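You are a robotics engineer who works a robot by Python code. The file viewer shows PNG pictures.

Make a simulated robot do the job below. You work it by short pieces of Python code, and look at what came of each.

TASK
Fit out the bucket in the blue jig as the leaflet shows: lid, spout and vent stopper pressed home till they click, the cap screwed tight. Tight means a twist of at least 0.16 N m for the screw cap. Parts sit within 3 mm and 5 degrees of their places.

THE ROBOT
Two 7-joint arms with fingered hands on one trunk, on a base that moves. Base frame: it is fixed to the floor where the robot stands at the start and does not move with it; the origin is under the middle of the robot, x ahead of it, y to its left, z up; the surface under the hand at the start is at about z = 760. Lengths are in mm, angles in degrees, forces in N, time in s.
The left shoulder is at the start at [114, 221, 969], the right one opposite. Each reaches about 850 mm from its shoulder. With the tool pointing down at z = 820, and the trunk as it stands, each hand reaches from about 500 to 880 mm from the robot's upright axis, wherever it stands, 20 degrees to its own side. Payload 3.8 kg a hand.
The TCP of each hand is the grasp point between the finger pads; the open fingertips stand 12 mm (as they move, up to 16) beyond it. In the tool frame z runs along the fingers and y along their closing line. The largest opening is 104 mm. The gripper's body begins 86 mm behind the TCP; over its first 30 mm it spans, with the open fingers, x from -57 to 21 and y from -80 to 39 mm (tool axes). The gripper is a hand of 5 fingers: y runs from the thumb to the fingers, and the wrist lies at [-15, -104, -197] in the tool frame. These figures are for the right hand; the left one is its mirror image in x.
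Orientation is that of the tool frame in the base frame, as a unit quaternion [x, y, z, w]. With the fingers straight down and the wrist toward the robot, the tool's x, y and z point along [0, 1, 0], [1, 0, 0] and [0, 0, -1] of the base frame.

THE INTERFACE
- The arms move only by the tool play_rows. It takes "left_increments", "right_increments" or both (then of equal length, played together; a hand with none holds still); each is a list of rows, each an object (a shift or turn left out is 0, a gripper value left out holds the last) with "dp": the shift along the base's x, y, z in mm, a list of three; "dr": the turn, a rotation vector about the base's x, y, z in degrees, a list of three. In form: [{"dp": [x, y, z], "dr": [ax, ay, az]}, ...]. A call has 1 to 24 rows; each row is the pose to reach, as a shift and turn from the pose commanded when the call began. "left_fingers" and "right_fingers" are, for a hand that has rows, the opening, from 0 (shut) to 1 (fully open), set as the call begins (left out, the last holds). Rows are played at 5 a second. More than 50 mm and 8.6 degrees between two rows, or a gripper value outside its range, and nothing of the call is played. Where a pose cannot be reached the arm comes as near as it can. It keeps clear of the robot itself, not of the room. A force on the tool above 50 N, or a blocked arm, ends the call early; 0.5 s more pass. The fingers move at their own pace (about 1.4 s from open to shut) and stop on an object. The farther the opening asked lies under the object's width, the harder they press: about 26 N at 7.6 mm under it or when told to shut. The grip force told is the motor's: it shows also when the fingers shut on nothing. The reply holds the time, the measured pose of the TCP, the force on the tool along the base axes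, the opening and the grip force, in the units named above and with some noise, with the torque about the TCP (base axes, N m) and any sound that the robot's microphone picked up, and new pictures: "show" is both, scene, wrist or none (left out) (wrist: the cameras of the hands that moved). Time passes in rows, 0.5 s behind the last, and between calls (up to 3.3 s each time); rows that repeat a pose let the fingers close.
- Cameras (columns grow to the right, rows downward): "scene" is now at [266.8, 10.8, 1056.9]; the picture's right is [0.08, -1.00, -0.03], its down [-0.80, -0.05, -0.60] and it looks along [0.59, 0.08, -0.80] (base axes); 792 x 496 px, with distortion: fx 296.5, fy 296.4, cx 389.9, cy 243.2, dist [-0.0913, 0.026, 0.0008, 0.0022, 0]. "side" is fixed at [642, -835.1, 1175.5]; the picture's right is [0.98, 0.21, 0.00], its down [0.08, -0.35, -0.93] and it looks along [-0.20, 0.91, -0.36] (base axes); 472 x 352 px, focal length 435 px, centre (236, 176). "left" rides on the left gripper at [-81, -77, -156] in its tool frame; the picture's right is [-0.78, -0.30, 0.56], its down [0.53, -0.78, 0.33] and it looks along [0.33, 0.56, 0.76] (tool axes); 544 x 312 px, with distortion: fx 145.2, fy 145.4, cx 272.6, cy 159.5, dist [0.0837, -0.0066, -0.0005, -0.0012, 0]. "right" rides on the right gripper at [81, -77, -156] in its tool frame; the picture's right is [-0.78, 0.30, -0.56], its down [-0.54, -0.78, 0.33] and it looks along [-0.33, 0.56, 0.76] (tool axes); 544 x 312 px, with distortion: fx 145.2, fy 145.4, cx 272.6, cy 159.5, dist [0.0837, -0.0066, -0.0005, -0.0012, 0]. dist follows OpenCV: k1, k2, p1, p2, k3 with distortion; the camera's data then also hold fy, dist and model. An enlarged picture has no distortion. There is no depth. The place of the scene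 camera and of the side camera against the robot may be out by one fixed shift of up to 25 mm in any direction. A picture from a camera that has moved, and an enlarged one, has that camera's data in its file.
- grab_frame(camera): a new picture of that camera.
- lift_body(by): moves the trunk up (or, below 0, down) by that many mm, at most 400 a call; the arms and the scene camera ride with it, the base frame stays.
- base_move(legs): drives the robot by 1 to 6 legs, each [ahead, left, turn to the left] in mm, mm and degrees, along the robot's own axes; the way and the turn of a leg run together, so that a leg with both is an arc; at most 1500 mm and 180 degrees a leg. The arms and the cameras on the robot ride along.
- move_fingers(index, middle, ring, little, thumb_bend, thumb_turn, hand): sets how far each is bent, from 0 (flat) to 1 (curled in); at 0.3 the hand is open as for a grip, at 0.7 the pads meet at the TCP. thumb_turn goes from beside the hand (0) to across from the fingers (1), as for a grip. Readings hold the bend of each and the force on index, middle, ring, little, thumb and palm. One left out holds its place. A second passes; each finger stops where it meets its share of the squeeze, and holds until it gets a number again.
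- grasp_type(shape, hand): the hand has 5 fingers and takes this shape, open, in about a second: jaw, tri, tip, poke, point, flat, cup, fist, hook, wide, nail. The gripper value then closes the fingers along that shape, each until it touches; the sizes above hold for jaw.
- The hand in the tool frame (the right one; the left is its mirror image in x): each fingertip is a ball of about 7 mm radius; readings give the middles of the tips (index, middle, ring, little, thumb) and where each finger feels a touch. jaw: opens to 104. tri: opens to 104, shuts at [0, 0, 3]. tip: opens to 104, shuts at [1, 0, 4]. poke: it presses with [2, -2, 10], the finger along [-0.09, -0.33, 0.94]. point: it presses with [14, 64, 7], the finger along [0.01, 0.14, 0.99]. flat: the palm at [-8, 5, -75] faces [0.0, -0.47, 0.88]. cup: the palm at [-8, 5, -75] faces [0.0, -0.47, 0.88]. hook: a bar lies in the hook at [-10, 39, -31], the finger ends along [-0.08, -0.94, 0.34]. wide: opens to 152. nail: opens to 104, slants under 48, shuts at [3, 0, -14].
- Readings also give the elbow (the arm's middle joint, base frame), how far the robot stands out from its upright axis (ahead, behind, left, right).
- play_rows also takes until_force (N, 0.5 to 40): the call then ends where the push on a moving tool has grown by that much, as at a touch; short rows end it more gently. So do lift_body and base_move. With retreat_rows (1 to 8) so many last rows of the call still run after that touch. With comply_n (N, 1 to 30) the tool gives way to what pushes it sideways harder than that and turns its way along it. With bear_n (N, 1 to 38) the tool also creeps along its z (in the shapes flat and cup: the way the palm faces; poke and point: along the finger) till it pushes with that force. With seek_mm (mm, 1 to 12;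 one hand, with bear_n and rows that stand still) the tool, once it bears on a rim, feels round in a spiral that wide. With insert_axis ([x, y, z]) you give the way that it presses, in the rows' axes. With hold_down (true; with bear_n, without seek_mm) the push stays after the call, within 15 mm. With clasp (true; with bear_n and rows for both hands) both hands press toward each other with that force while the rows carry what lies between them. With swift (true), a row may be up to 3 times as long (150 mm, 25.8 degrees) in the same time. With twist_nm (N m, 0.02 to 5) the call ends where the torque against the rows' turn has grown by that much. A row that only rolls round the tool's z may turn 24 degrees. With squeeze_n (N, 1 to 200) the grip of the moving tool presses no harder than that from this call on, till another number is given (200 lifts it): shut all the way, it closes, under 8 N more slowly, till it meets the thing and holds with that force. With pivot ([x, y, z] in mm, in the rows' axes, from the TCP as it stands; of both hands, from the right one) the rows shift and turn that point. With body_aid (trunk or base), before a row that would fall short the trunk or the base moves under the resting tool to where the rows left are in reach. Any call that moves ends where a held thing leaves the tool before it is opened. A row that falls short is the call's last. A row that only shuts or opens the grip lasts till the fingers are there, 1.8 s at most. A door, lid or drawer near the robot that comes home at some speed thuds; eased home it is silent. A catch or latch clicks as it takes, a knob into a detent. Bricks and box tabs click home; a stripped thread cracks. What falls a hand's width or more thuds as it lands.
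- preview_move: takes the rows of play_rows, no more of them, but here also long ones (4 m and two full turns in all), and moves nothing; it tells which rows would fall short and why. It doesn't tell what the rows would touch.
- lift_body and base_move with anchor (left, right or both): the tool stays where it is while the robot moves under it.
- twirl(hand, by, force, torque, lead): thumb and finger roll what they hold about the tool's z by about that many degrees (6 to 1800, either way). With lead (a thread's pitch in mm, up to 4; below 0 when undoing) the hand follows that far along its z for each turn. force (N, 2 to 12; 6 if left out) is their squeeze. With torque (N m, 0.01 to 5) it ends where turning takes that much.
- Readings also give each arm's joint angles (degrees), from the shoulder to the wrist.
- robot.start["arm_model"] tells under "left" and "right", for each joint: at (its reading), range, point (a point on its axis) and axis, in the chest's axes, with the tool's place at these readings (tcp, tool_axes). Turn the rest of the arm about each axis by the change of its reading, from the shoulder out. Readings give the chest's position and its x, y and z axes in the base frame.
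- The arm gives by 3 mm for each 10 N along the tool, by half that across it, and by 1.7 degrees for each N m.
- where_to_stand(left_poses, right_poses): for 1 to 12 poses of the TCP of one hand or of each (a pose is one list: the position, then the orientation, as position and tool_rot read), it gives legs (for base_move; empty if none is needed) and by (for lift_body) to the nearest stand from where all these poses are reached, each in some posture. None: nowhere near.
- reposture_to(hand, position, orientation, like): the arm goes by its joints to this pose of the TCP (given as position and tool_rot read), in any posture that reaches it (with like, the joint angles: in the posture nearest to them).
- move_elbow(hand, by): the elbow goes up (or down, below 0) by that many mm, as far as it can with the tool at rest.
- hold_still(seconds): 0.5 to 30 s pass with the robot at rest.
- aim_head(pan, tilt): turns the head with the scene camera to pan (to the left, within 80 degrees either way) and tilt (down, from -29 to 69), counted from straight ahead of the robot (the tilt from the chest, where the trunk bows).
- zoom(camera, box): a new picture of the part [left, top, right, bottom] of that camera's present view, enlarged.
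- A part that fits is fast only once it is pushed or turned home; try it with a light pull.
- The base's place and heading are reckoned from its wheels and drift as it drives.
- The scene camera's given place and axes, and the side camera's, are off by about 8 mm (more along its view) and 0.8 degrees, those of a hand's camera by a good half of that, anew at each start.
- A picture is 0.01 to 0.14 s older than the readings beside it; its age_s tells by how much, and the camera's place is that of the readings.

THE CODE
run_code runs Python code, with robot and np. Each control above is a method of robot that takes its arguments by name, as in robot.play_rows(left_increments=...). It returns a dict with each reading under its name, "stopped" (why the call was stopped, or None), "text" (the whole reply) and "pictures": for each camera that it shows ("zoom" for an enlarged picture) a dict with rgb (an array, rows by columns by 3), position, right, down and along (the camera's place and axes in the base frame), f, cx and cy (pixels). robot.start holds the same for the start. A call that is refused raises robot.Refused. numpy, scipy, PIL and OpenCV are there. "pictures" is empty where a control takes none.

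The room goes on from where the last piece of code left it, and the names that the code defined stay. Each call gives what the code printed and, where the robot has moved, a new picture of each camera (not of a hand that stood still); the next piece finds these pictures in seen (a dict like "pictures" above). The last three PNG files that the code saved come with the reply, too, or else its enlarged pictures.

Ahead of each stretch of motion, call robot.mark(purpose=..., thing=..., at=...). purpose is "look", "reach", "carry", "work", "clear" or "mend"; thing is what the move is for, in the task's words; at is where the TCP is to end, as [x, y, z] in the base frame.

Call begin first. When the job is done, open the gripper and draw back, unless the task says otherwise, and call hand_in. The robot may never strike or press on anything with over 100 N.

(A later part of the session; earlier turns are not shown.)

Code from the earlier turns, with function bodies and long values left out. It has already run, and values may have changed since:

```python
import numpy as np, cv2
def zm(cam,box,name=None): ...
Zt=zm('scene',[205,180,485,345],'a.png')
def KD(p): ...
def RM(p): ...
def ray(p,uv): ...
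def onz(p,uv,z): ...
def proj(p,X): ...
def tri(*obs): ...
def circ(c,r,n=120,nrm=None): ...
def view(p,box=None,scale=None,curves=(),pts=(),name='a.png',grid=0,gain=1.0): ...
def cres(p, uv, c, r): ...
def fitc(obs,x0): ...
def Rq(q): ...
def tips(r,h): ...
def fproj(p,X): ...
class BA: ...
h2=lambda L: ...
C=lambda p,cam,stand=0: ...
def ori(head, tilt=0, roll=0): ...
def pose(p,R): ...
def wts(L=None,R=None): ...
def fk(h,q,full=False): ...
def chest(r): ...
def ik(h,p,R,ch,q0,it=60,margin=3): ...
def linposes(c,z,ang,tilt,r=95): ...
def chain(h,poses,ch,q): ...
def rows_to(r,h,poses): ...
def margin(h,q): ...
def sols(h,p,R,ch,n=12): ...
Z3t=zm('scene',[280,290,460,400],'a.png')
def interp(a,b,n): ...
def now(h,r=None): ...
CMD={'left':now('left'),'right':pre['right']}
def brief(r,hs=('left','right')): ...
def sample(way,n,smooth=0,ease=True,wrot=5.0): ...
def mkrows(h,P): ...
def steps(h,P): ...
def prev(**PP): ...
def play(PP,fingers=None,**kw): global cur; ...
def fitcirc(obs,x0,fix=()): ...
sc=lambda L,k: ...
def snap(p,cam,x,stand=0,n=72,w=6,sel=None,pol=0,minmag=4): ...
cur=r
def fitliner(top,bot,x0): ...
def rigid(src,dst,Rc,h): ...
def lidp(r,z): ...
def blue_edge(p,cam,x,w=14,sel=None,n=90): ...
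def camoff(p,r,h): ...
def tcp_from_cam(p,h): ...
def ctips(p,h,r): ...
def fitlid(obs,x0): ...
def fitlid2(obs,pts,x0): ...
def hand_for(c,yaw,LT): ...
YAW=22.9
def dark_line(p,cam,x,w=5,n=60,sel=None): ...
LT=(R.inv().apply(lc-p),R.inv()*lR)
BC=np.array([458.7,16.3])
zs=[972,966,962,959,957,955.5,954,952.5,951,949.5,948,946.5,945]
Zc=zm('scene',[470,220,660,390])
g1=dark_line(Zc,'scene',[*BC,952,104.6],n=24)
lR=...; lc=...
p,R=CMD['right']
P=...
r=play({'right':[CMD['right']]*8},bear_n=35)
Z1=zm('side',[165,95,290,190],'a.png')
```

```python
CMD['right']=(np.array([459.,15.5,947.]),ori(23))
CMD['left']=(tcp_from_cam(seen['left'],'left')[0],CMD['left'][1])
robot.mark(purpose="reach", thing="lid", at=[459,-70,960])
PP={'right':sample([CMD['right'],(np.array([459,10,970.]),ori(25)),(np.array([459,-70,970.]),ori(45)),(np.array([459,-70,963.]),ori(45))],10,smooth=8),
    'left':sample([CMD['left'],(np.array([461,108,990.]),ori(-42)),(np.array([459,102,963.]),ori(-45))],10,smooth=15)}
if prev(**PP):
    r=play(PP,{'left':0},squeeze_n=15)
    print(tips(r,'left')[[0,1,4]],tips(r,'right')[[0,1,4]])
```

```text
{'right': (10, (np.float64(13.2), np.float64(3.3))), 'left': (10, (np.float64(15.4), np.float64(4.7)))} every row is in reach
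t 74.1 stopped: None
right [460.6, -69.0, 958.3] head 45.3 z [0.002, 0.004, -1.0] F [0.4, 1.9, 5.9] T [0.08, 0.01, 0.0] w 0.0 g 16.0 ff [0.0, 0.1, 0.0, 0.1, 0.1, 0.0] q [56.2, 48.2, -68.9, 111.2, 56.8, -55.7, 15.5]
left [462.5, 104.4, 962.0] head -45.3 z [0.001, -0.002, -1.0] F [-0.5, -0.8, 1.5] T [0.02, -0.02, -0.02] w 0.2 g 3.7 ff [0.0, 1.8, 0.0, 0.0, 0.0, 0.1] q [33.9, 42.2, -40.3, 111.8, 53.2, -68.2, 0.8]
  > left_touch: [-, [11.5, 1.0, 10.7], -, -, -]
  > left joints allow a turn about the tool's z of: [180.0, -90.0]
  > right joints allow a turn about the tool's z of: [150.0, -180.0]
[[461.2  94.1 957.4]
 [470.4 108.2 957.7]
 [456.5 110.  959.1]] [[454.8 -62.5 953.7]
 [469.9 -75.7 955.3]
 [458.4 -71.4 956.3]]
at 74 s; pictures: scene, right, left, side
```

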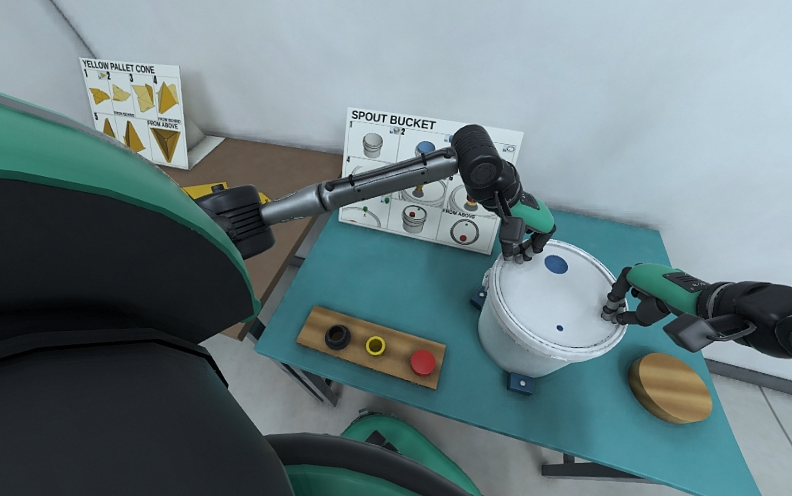

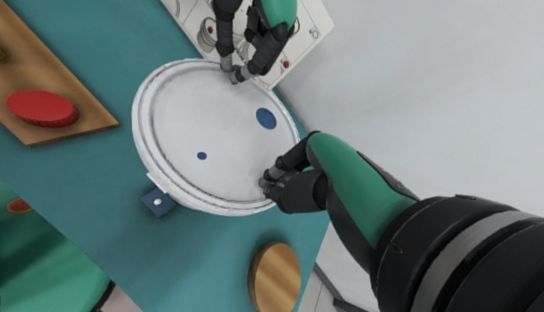

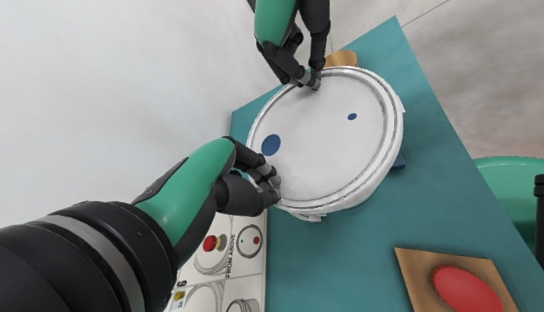

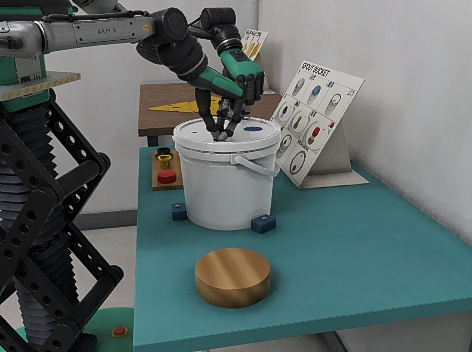

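```python
robot.mark(purpose="work", thing="lid", at=[459,-70,953])
r=play({h:[CMD[h]]*9 for h in('left','right')},bear_n=36)
Z1=zm('side',[165,95,290,190],'a.png')
```

```text
t 76.0 stopped: None
left [462.8, 100.7, 955.5] head -45.3 z [0.033, -0.006, -0.999] F [2.8, -0.7, 35.9] T [0.21, -0.02, -0.09] w 0.2 g 15.3 ff [0.0, 24.0, 0.0, 0.1, 28.0, 0.1] q [33.0, 41.7, -40.8, 110.8, 51.7, -65.7, -0.1]
right [461.1, -68.2, 955.7] head 45.4 z [0.023, 0.019, -1.0] F [1.0, -0.2, 35.8] T [0.15, 0.05, 0.03] w 0.0 g 15.3 ff [41.3, 0.0, 0.0, 0.1, 0.1, 0.1] q [55.4, 47.8, -68.8, 110.2, 55.9, -53.9, 15.1]
  > left_mean force: [2.96, -1.09, 23.45]
  > left_touch: [-, [11.0, -4.2, 5.2], -, -, [-2.7, -3.7, 6.2]]
  > right_mean force: [0.85, 0.03, 28.2]
  > right_touch: [[4.6, 1.8, 8.3], -, -, -, -]
  > left joints allow a turn about the tool's z of: [170.0, -110.0]
  > right joints allow a turn about the tool's z of: [150.0, -180.0]
  > heard: snap
at 76 s; pictures: scene, left, side, a.png
```

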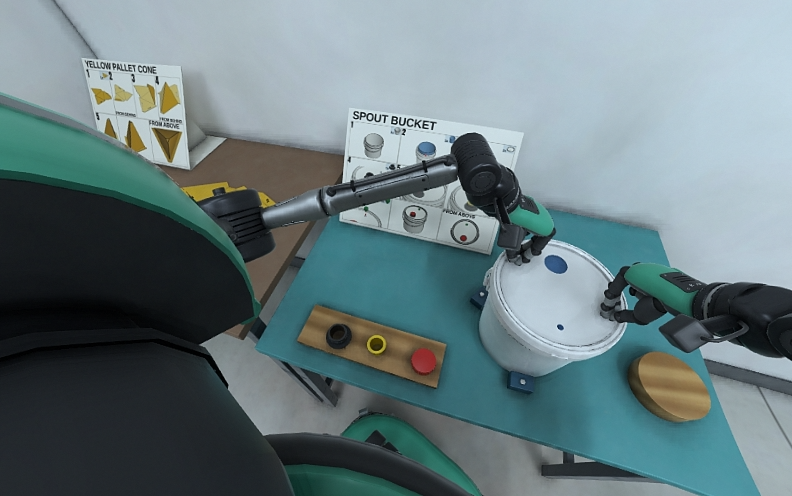

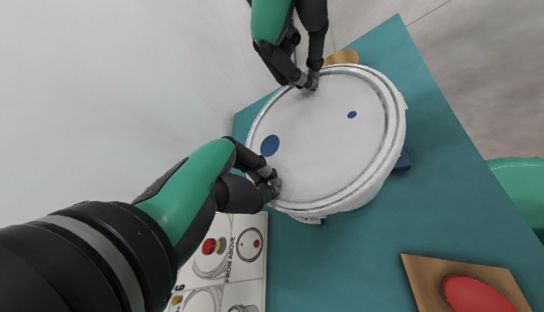

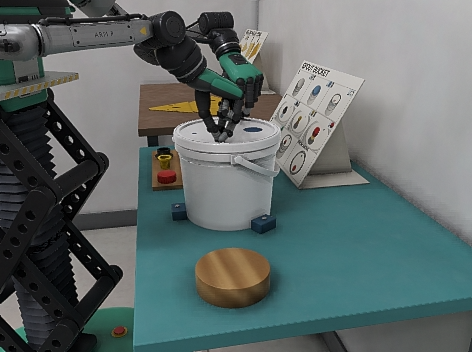

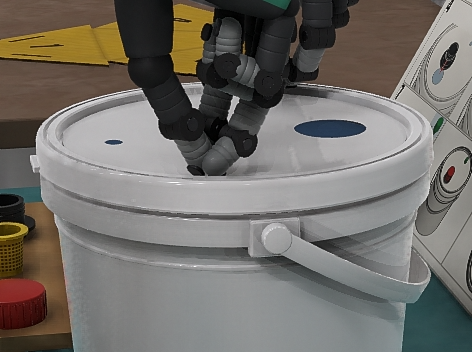

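```python
Z1=zm('side',[168,110,235,165],'a.png');Z2=zm('side',[222,110,289,165],'b.png')
Zc=zm('scene',[470,230,640,380],'c.png')
```

```text
at 76 s; pictures: a.png, b.png, c.png
```

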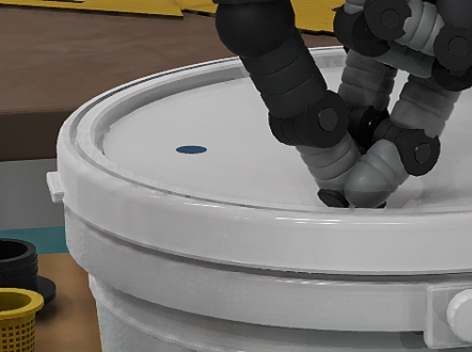

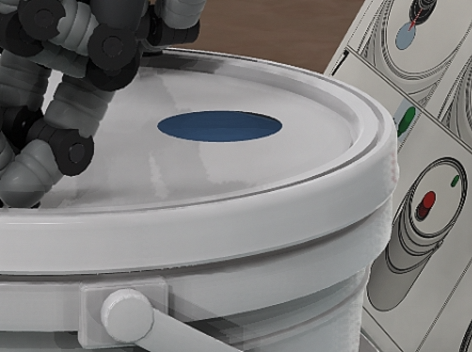

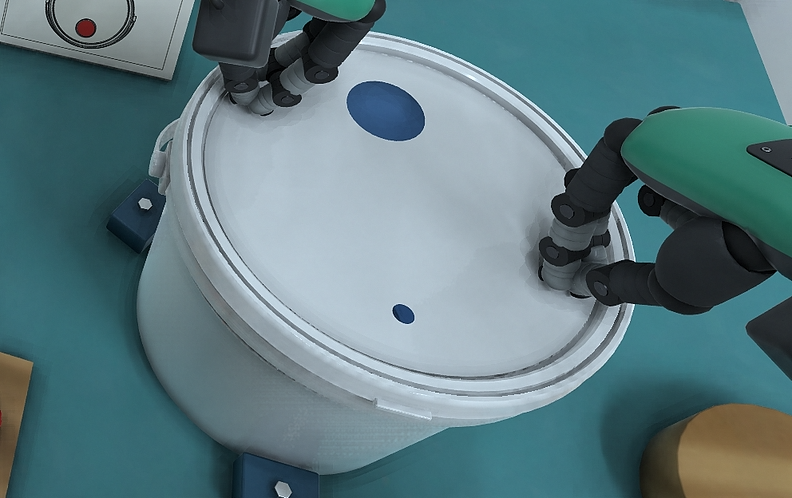

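```python
Zs2=zm('side',[140,142,195,192]);view(Zs2,[110,20,360,330],name='a.png',scale=2.5,grid=20,gain=1.6)
Zc2=zm('scene',[315,315,395,365]);view(Zc2,name='b.png',scale=1.4,grid=50,gain=1.6)
view(Zt,[90,120,430,300],name='c.png',scale=3,grid=20,gain=1.6)
```

```text
at 76 s; pictures: a.png, b.png, c.png
```

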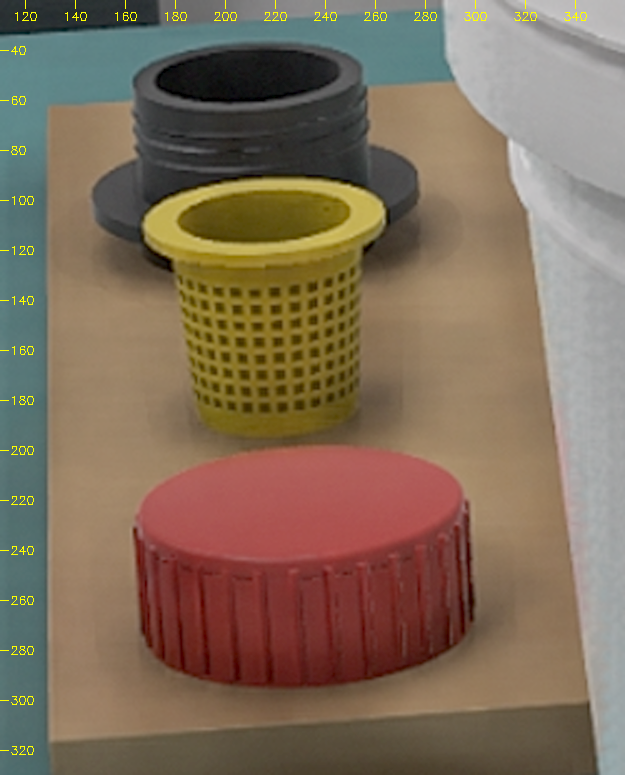

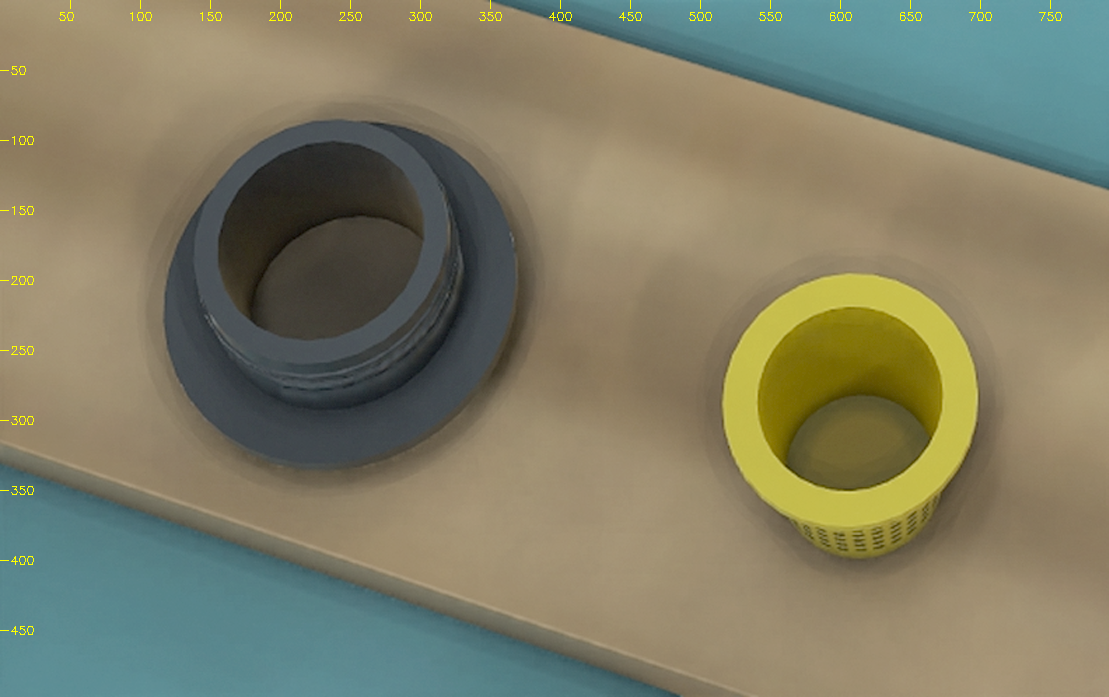

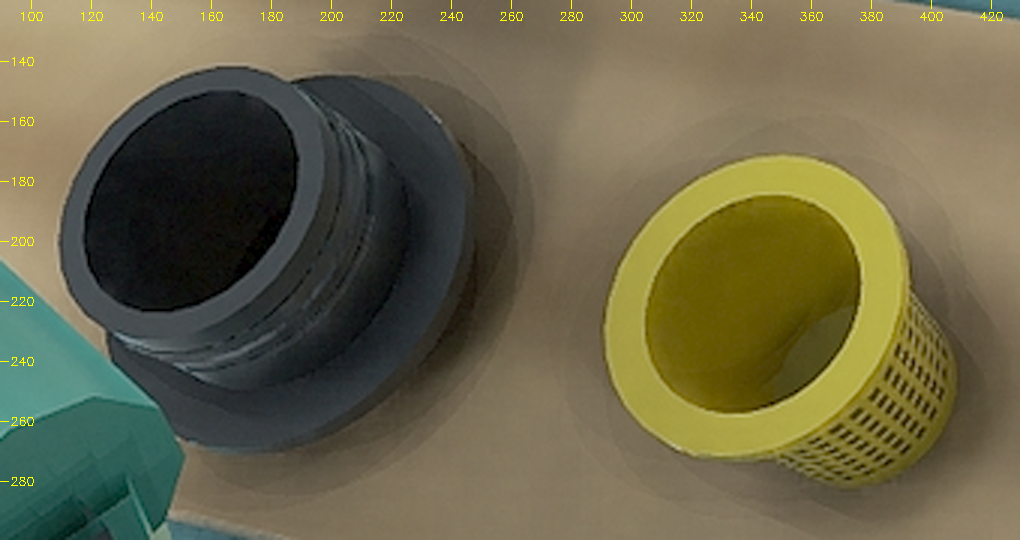

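```python
def un(L,box,k): return [((a+.5)/k-.5+box[0],(b+.5)/k-.5+box[1]) for a,b in L]
a_=lambda L:un(L,(110,20),2.5);b_=lambda L:sc(L,1.4);c_=lambda L:un(L,(90,120),3)
def fc(nm,a,b,c,x0,fix=()):
    x,e=fitcirc([o for o in[(Zs2,'side',0,a_(a)),(Zc2,'scene',0,b_(b)),(Zt,'scene',0,c_(c))] if len(o[3])],x0,fix);print(nm,x,np.abs(e).max().round(1));return x
sp_top=fc('spout top',[(133,82),(250,43),(362,72),(245,110)],[(335,120),(196,255),(310,363),(448,220)],[(232,66),(60,243),(150,340),(324,170)],[200,304,802,20])
sp_in=fc('spout bore',[(157,80),(250,50),(338,72),(245,101)],[(333,142),(218,252),(310,340),(424,225)],[(225,90),(85,235),(160,311),(299,172)],[200,304,802,16])
sp_fl=fc('spout flange',[(92,196),(418,178),(120,168),(390,153)],[(165,310),(320,467),(516,270),(430,135)],[(345,76),(470,190),(250,450)],[200,304,784,28])
print('spout bottom',fitcirc([(Zc2,'scene',0,b_([(360,216),(290,240),(255,290),(415,232)]))],[*sp_in[:2],773,sp_in[3]],fix=(0,1,3)))
sr_top=fc('strainer top',[(144,222),(265,178),(384,210),(265,254)],[(856,274),(724,405),(845,526),(977,396)],[(783,155),(605,330),(730,457),(904,275)],[232,228,804,20])
sr_in=fc('strainer bore',[(179,219),(265,190),(350,212),(265,242)],[(853,307),(758,402),(847,491),(942,397)],[(770,195),(645,325),(735,413),(860,283)],[232,228,804,14])
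sr_b=fc('strainer bottom',[(200,417),(275,436),(356,408)],[(860,558),(815,545),(905,540)],[(850,488),(957,380),(920,460)],[232,228,773,13])
x,e=fitcirc([(Zs2,'side',0,a_([(138,515),(310,445),(464,492),(290,564)])),(Zt,'scene',0,[(620,214),(545,290),(612,352),(691,278)]),(Z3t,'scene',0,[(629,261),(575,315),(626,367),(680,313)])],[270,140,792,24]);cap_top=x;print('cap',x,e)
print('cap bottom',fitcirc([(Zs2,'side',0,a_([(142,635),(300,687),(474,615),(200,675),(420,665)]))],[*cap_top[:2],773,25],fix=(0,1)))
CH=chest(cur)
for nme,p in(('spout',(200,304,796)),('strainer',(232,228,806)),('cap',(270,140,786)),('hole',(508.5,37.5,965))):
    for hd in(-30,-50,-70,-90):
        q,e,el=ik('left',p,ori(hd),CH,cur['left_joint angles']);print(nme,hd,round(e,1),q.round(),el.round(),'margin',round(margin('left',q)))
```

```text
spout top [200.3 306.1 801.3  18.8] 2.1
spout bore [200.3 306.2 801.4  15.3] 2.9
spout flange [200.2 306.3 781.6  27.1] 3.1
spout bottom (array([200.3, 306.2, 773.8,  15.3]), array([ 1.4, -0.8, -1.3,  0.7]))
strainer top [232.5 228.2 804.4  18.4] 3.3
strainer bore [232.5 228.3 804.3  13.4] 2.6
strainer bottom [232.4 228.4 772.7  12.5] 3.0
cap [270.3 139.5 792.3  23.3] [-0.9 -1.5  0.9 -0.7 -0.   1.5  1.7 -3.5  0.9 -3.2  0.8  3.1]
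cap bottom (array([270.3, 139.5, 773.7,  23.8]), array([-1.6, -0.5,  1.6,  0.6, -0.3]))
spout -30 0.1 [ -3.  96. -66. 127. -47. -20. 108.] [  26.  513. 1275.] margin 17
spout -50 0.3 [ 20.  95. -83. 122.  50.   2.  -4.] [  18.  514. 1273.] margin 22
spout -70 0.2 [  -6.   94.  -53.  117.  137.  -16. -104.] [  31.  513. 1268.] margin 27
spout -90 0.1 [ -12.   89.  -40.  113.  121.  -34. -103.] [  30.  512. 1246.] margin 31
strainer -30 0.1 [-36.  79. -23. 131.  -1. -28.  55.] [  -7.  504. 1202.] margin 13
strainer -50 0.0 [-21.  84. -34. 127.  32. -16.  14.] [  17.  509. 1219.] margin 17
strainer -70 0.0 [ -9.  82. -41. 122.  84. -23. -50.] [  25.  507. 1211.] margin 22
strainer -90 0.1 [ -2.  77. -41. 117.  95. -41. -76.] [  30.  500. 1186.] margin 27
cap -30 0.0 [-13.  54. -40. 125.   7. -43.  34.] [ -11.  447. 1088.] margin 19
cap -50 0.1 [ -5.  60. -44. 122.  32. -35.   4.] [  16.  462. 1107.] margin 22
cap -70 0.0 [  4.  61. -48. 117.  60. -37. -32.] [  40.  464. 1112.] margin 27
cap -90 0.0 [ 11.  58. -51. 112.  77. -48. -60.] [  62.  455. 1104.] margin 32
hole -30 0.0 [ 41.  26. -46. 101.  35. -74.  19.] [ 202.  329. 1076.] margin 41
hole -50 0.0 [ 44.  28. -46.  95.  52. -69.  -5.] [ 210.  337. 1089.] margin 46
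hole -70 0.1 [ 49.  27. -48.  87.  69. -71. -30.] [ 226.  333. 1104.] margin 44
hole -90 0.0 [ 54.  23. -49.  75.  80. -79. -54.] [ 246.  314. 1120.] margin 36
at 76 s; pictures: none, as the robot has not moved
```

```python
def along(h,way,ch,q,n=12):
    Q=[];E=[]
    for p,R in sample(way,n,ease=False):
        q,e,el=ik(h,p,R,ch,q);Q.append(q);E.append(e)
    return np.array(Q),max(E),el
for zc,xc in((1275,-20),(1380,-29)):
    ch=(np.array([xc,0,zc]),np.eye(3))
    for hd in(-45,-70,-95):
        q0,_,_=ik('left',(459,102,990),ori(-45),ch,cur['left_joint angles'])
        Q,e,el=along('left',[(np.array([459,102,990.]),ori(-45)),(np.array([230,290,900.]),ori(hd)),(np.array([200,306,796.]),ori(hd))],ch,q0)
        s=sols('left',(200,306,796),ori(hd),ch,n=6)
        print(zc,hd,round(e,1),Q[-1].round(),el.round(),'j2max',Q[:,1].max().round(),'j4max',Q[:,3].max().round(),'| lowest j2',min([x[1] for x in s if x[0]>10],key=lambda q:q[1]).round() if s else None)
```

```text
1275 -45 0.3 [  69.   98. -133.  123.    7.   -2.   38.] [  -6.  513. 1264.] j2max 111.0 j4max 139.0 | lowest j2 [ -53.   25.   23.  123. -112.   54.  116.]
1275 -70 0.2 [   8.   94.  -69.  117.  136.  -16. -104.] [  31.  514. 1268.] j2max 108.0 j4max 132.0 | lowest j2 [ -24.   -7.   39.  117.   46. -104. -102.]
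1275 -95 0.1 [ -12.   88.  -41.  112.  119.  -38. -105.] [  35.  512. 1243.] j2max 103.0 j4max 126.0 | lowest j2 [-37.  36.  15. 112.  76. -84. -99.]
1380 -45 0.3 [-18.  73. -48. 101.  -2.   2.  41.] [  -3.  494. 1273.] j2max 91.0 j4max 122.0 | lowest j2 [-35.   5.  24. 101.  58. -62. -85.]
1380 -70 0.2 [ -15.   70.  -43.   95.  119.  -24. -100.] [   1.  488. 1259.] j2max 87.0 j4max 117.0 | lowest j2 [ -16.   -9.   42.   95. -143.   93.   64.]
1380 -95 0.0 [  -6.   66.  -45.   90.  108.  -45. -110.] [  16.  478. 1239.] j2max 79.0 j4max 111.0 | lowest j2 [-20.  55. -22.  90. -86.  55.  73.]
at 76 s; pictures: none, as the robot has not moved
```

```python
robot.mark(purpose="clear", thing="lid", at=[459,102,1050])
r=robot.lift_body(by=100);cur=r;brief(r);CH=chest(r);print(CH[0],r['chest axes'],r['trunk travel left (down, up)'])
for h in CMD: CMD[h]=(tcp_from_cam(robot.grab_frame(camera=h)['pictures'][h],h))
print([ (CMD[h][0]) for h in CMD])
Z1=zm('side',[165,95,290,190]);view(C(Z1,'side'),curves=[circ([*BC,950],104.6),circ([*BC,932.5],109)],name='a.png',scale=2.3,grid=50)
Zc=zm('scene',[440,240,620,400]);view(C(Zc,'scene'),curves=[circ([*BC,950],104.6)],name='b.png',scale=1.5,grid=50)
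```

```text
t 77.8 stopped: None
left [464.3, 103.0, 1033.0] head -45.3 z [0.003, -0.001, -1.0] F [-0.2, 0.9, 0.1] T [0.0, -0.01, -0.02] w 0.2 g 14.9 ff [0.0, 0.0, 0.0, 0.0, 0.1, 0.0] q [29.4, 39.4, -40.1, 107.0, 50.9, -65.4, -2.7]
right [460.1, -70.5, 1032.1] head 45.2 z [-0.002, 0.001, -1.0] F [0.8, -0.6, -0.7] T [0.0, 0.03, -0.01] w 0.0 g 15.3 ff [0.1, 0.1, 0.1, 0.0, 0.1, 0.0] q [39.3, 41.1, -53.9, 106.7, 50.9, -60.9, 6.7]
[ -29.2    0.8 1374.5] [[1.0, 0.0, -0.001], [0.0, 1.0, 0.0], [0.001, 0.0, 1.0]] [-445.0, 12.0]
[array([ 462.7,  102.7, 1032.2]), array([ 461. ,  -69.4, 1032.1])]
at 78 s; pictures: scene, right, left, side, a.png, b.png
```

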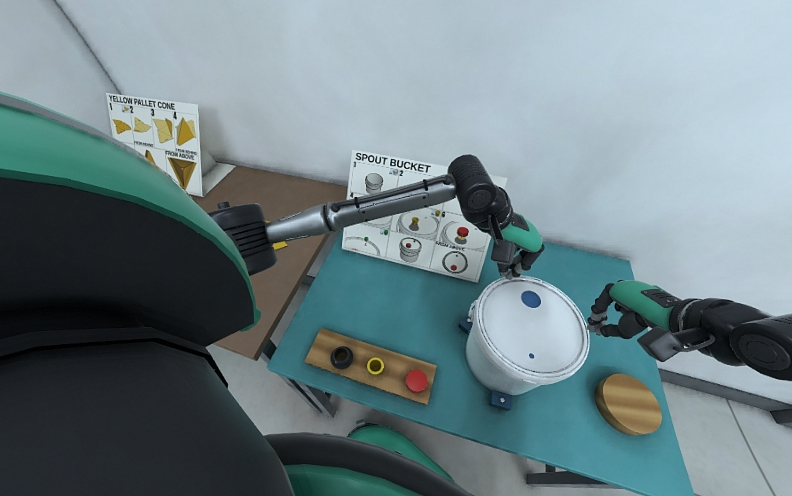

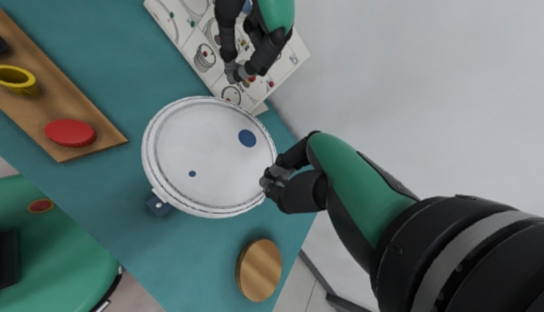

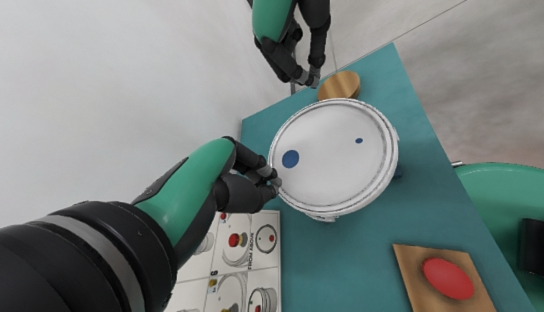

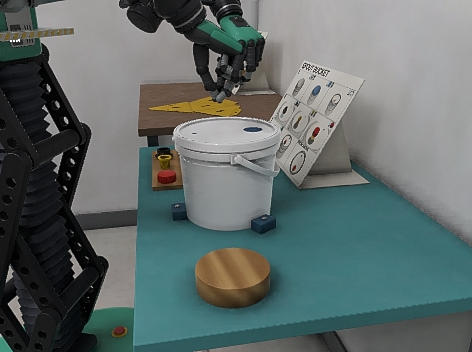

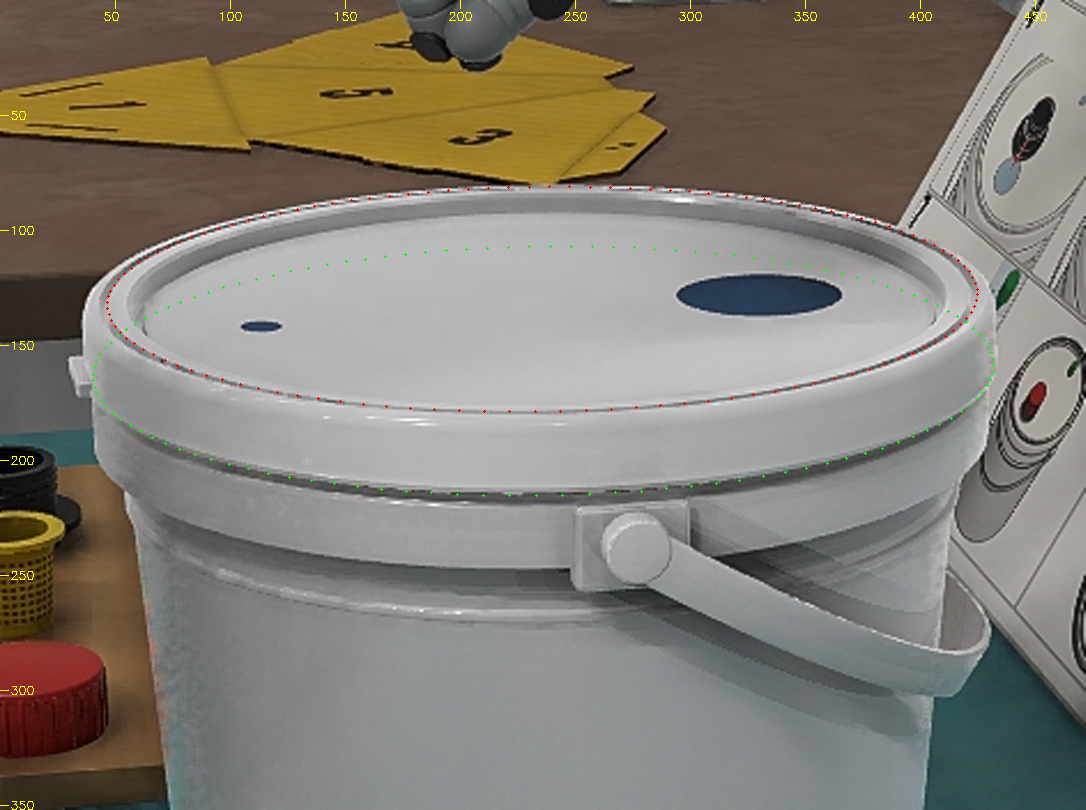

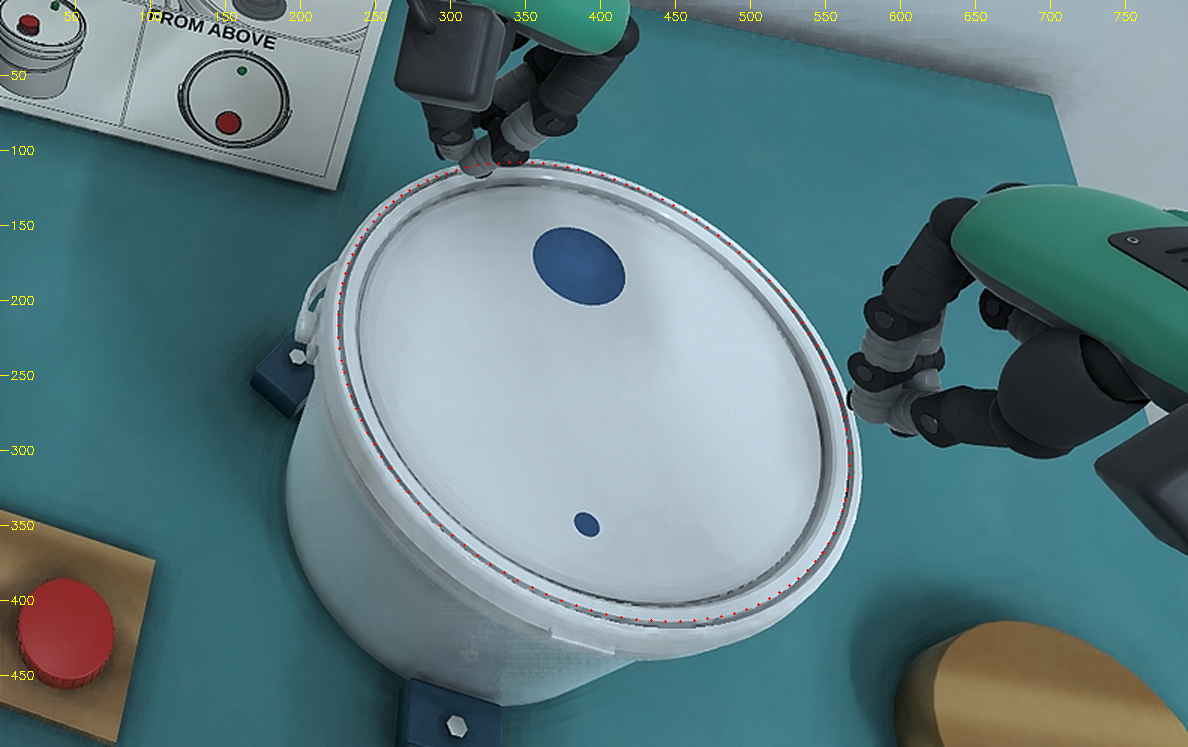

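```python
Zl=zm('left',[260,90,410,230]);Zr=zm('right',[135,85,290,225])
def blob_edge(p,cam,x,w=8,n=24): return blue_edge(p,cam,x,w=w,n=n)
hc=np.r_[BC+54.2*np.array([np.cos(np.radians(23)),np.sin(np.radians(23))]),944.7];vc=np.r_[BC-67.8*np.array([np.cos(np.radians(23)),np.sin(np.radians(23))]),944.7]
views=[(Z1,'side'),(Zc,'scene'),(Zl,'left'),(Zr,'right')]
def blob(p,cam,X,rad):
    im=p['rgb'].astype(np.float32);m=((im[...,2]-im[...,0])>0.35*im[...,2]).astype(np.uint8)
    n,lab,stt,cen=cv2.connectedComponentsWithStats(m);u=fproj(C(p,cam),X)[0]
    k=1+np.argmin([np.linalg.norm(c-u)+(1e3 if stt[i+1,4]<8 else 0) for i,c in enumerate(cen[1:])]);return cen[k],cen[k]-u
for nm,X in(('hole',hc),('vent',vc)):
    ob=[]
    for p,c in views:
        u,e=blob(p,c,X,20);ob.append((C(p,c),u));print(nm,c,u,e,onz(C(p,c),u,944.7))
    print(tri(*ob))
view(C(Zl,'left'),curves=[circ(hc,20),circ(vc,5)],name='a.png',scale=1.6);view(C(Zr,'right'),curves=[circ(hc,20),circ(vc,5)],name='b.png',scale=1.6)
zm('scene',[200,340,600,496],'c.png');
```

```text
hole side [329.4 128. ] [-1.1  0.1] [508.   37.1 944.7]
hole scene [385.6 177.1] [-0.2  1.2] [507.6  37.2 944.7]
hole left [178.5 154.1] [ 1.6 -0.4] [507.1  36.9 944.7]
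hole right [341.5 117.9] [-1.4  0.7] [506.9  36.9 944.7]
(array([507.5,  37.1, 944.5]), array([0.5, 0.2, 0.4, 0.4]))
vent side [113.1 141.5] [-1.4  0.7] [396.  -11.7 944.7]
vent scene [390.8 349.3] [4.1 2.7] [396.3 -12.7 944.7]
vent left [329.8 113.5] [ 0.9 -4.7] [396.5 -13.9 944.7]
vent right [220.3 197.7] [2.9 3.2] [397.5 -12.7 944.7]
(array([396.6, -13.1, 945.2]), array([0.2, 0.6, 0.6, 0.8]))
at 78 s; pictures: a.png, b.png, c.png
```

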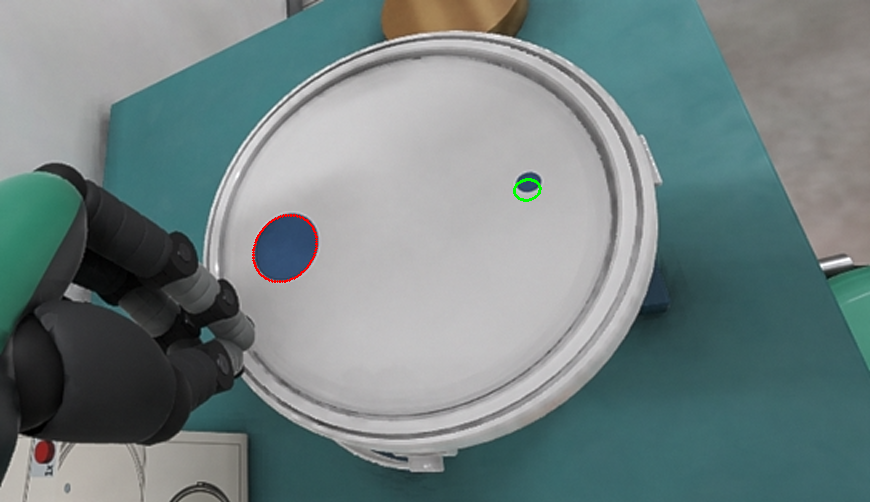

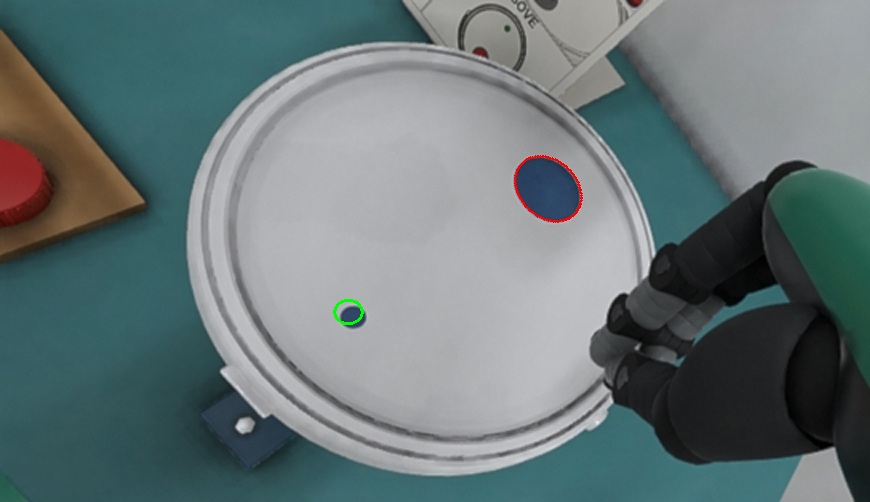

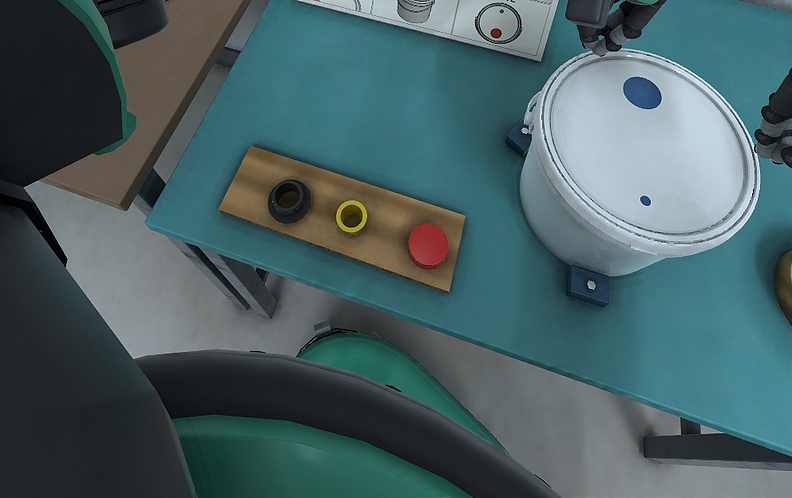

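```python
HOLE=np.array([507.5,37.1,944.6]);VENT=np.array([396.6,-13.1,944.8])
CMD['left']=(CMD['left'][0],ori(-45.3));CMD['right']=(CMD['right'][0],ori(45.2))
HD=-85
def hv(hd): return np.array([np.cos(np.radians(hd)),np.sin(np.radians(hd)),0])
sp=np.array([200.3,306.2,0])-hv(HD)*1.0
WL=[CMD['left'],(np.array([330,215,985.]),ori(-72)),(sp+[8,-6,885],ori(HD)),(sp+[0,0,828],ori(HD))]
PP={'left':sample(WL,18,smooth=35),'right':sample([CMD['right'],(np.array([470,-160,1020.]),ori(50))],9)};PP['right']+=[PP['right'][-1]]*9
robot.mark(purpose="reach", thing="spout", at=[200,307,794])
if prev(**PP):
    r=play(PP,{'left':58/104});print(r['left_elbow'],r['left_fingertips'])
    Zl=zm('left',[230,110,370,250]);tp=ctips(Zl,'left',r);print(tcp_from_cam(Zl,'left')[0],tp[[0,1,4]])
    view(C(Zl,'left'),curves=[circ(sp_top[:3],sp_top[3]),circ(sp_fl[:3],sp_fl[3]),circ(sr_top[:3],sr_top[3])],pts=list(tp),name='a.png',scale=2,grid=50,gain=1.5)
    Z1=zm('side',[135,120,205,192]);view(C(Z1,'side'),curves=[circ(sp_top[:3],sp_top[3])],pts=list(tp),name='b.png',scale=2,grid=50,gain=1.5)
```

```text
{'left': (18, (np.float64(29.5), np.float64(4.1))), 'right': (18, (np.float64(13.0), np.float64(0.7)))} every row is in reach
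t 81.9 stopped: None
left [200.7, 306.3, 828.9] head -84.7 z [-0.002, -0.004, -1.0] F [-0.3, 0.2, 0.2] T [0.03, -0.01, 0.0] w 57.3 g 0.1 ff [0.0, 0.0, 0.0, 0.0, 0.1, 0.0] q [-18.9, 72.7, -33.3, 100.3, 111.1, -37.4, -101.3]
right [468.6, -162.0, 1021.0] head 49.8 z [0.002, -0.001, -1.0] F [-0.5, -0.2, -0.4] T [0.01, 0.0, -0.01] w 0.0 g 14.9 ff [0.1, 0.0, 0.0, 0.0, 0.1, 0.0] q [36.3, 52.3, -49.3, 103.1, 67.6, -54.6, -13.1]
  > left joints allow a turn about the tool's z of: [190.0, -230.0]
  > right joints allow a turn about the tool's z of: [110.0, -160.0]
[2.4, 494.0, 1270.2] [[-9.0, 35.7, 4.3], [9.9, 36.7, 4.2], [24.6, -6.9, -55.0], [37.2, -8.2, -61.4], [0.9, -36.8, 3.0]]
[200.5 306.7 828.5] [[194.8 270.3 824.4]
 [213.7 271.  824.4]
 [198.  343.4 825.4]]
at 82 s; pictures: scene, right, left, side, a.png, b.png
```

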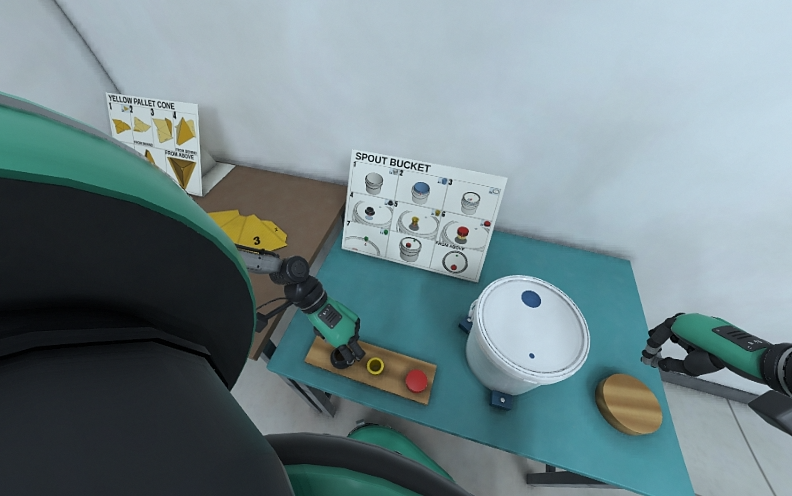

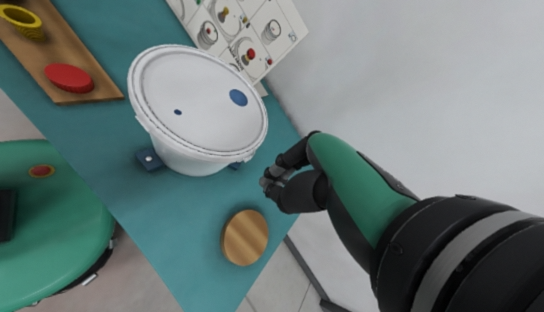

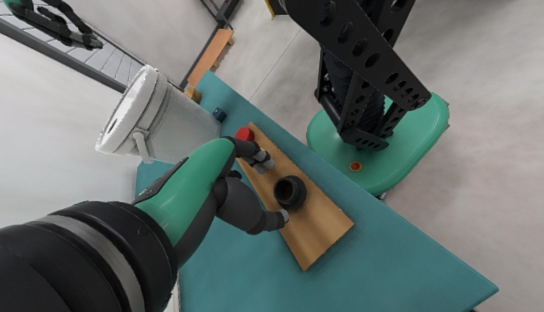

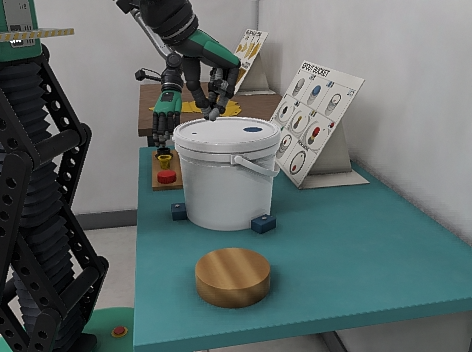

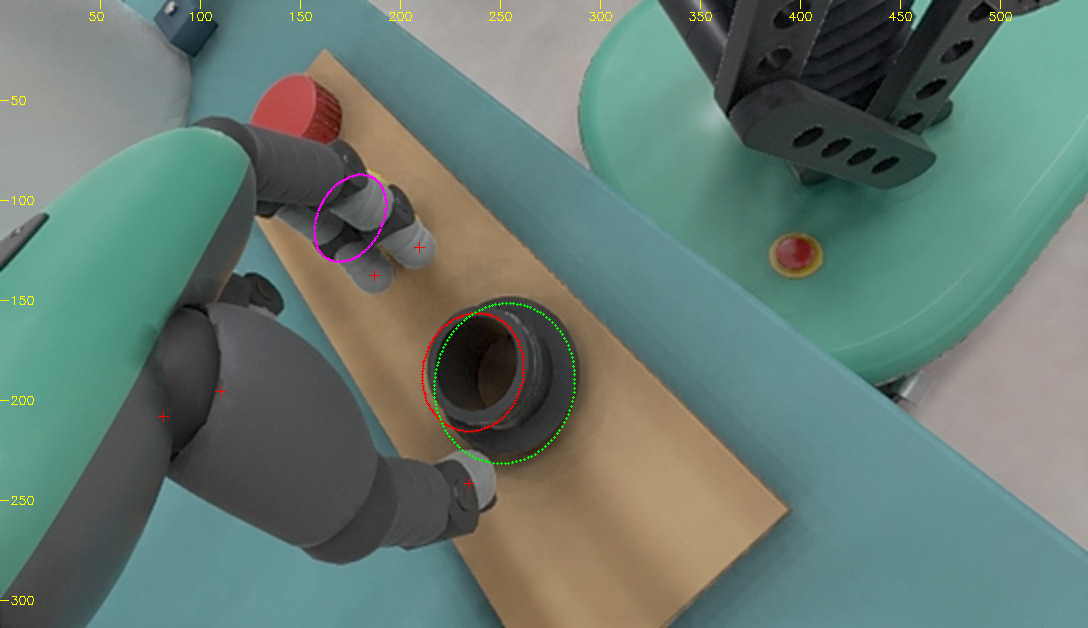

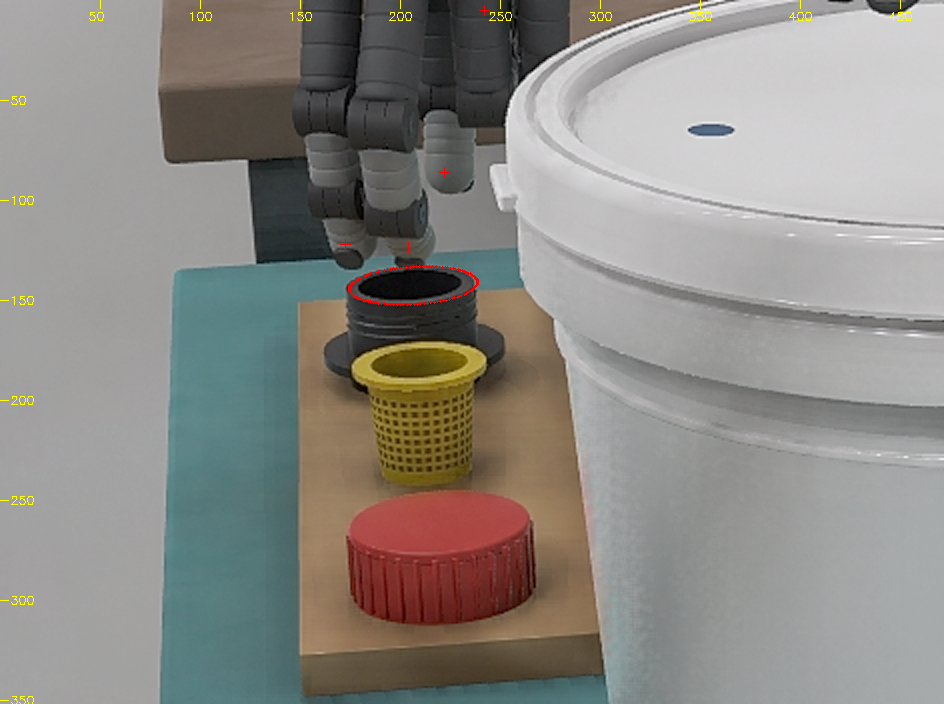

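```python
x,e=fitcirc([(Zl,'left',0,h2([(510,296),(579,380),(505,459),(555,313),(560,432)]))],[*sp_fl],fix=(2,3));print(x,e)
zm('left',[300,0,544,312],'c.png')
tgt=np.r_[0.6*x[:2]+0.4*sp_fl[:2],794.3]-hv(HD)*1.0
P=sample([CMD['left'],(tgt+[0,0,15],ori(HD)),(tgt,ori(HD))],5)
r=play({'left':P})
if np.linalg.norm(r['left_force'])<4:
    r=play({'left':[CMD['left']]},{'left':26/104},squeeze_n=18);print(r['left_fingertips'])
Zl=zm('left',[230,110,370,250]);tp=ctips(Zl,'left',r);view(C(Zl,'left'),pts=list(tp),name='a.png',scale=2,grid=50,gain=1.5)
Z1=zm('side',[135,120,205,192]);view(C(Z1,'side'),curves=[circ(sp_top[:3],sp_top[3])],pts=list(tp),name='b.png',scale=2,grid=50,gain=1.5)
```

```text
[197.6 305.3 781.6  27.1] [-0.8  0.5 -0.7 -0.3 -0.4]
t 83.2 stopped: None
left [198.1, 306.5, 795.7] head -84.7 z [-0.002, -0.004, -1.0] F [-0.6, -0.2, -0.1] T [0.01, -0.01, -0.03] w 57.3 g 0.1 ff [0.1, 0.1, 0.0, 0.1, 0.0, 0.0] q [-16.3, 65.9, -35.0, 93.4, 108.2, -39.5, -103.9]
  > left joints allow a turn about the tool's z of: [190.0, -260.0]
t 84.7 stopped: None
left [198.4, 306.9, 796.0] head -84.7 z [-0.002, -0.004, -1.0] F [-0.4, -0.5, 0.1] T [0.03, 0.02, 0.01] w 31.2 g 14.6 ff [6.5, 4.9, 0.0, 0.1, 11.2, 0.1] q [-16.4, 66.0, -35.0, 93.5, 108.2, -39.4, -103.9]
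  > left_mean force: [0.1, -0.27, -0.01]
  > left_touch: [[-7.2, 18.6, 4.0], [6.4, 17.7, 3.3], -, -, [0.3, -18.6, 3.6]]
  > right_mean force: [-0.11, 0.0, 0.28]
  > left joints allow a turn about the tool's z of: [190.0, -260.0]
[[-9.6, 22.7, 3.7], [9.1, 22.1, 2.8], [25.2, -7.7, -60.8], [34.9, -7.9, -67.3], [0.4, -22.9, 1.5]]
at 85 s; pictures: scene, left, side, c.png, a.png, b.png
```

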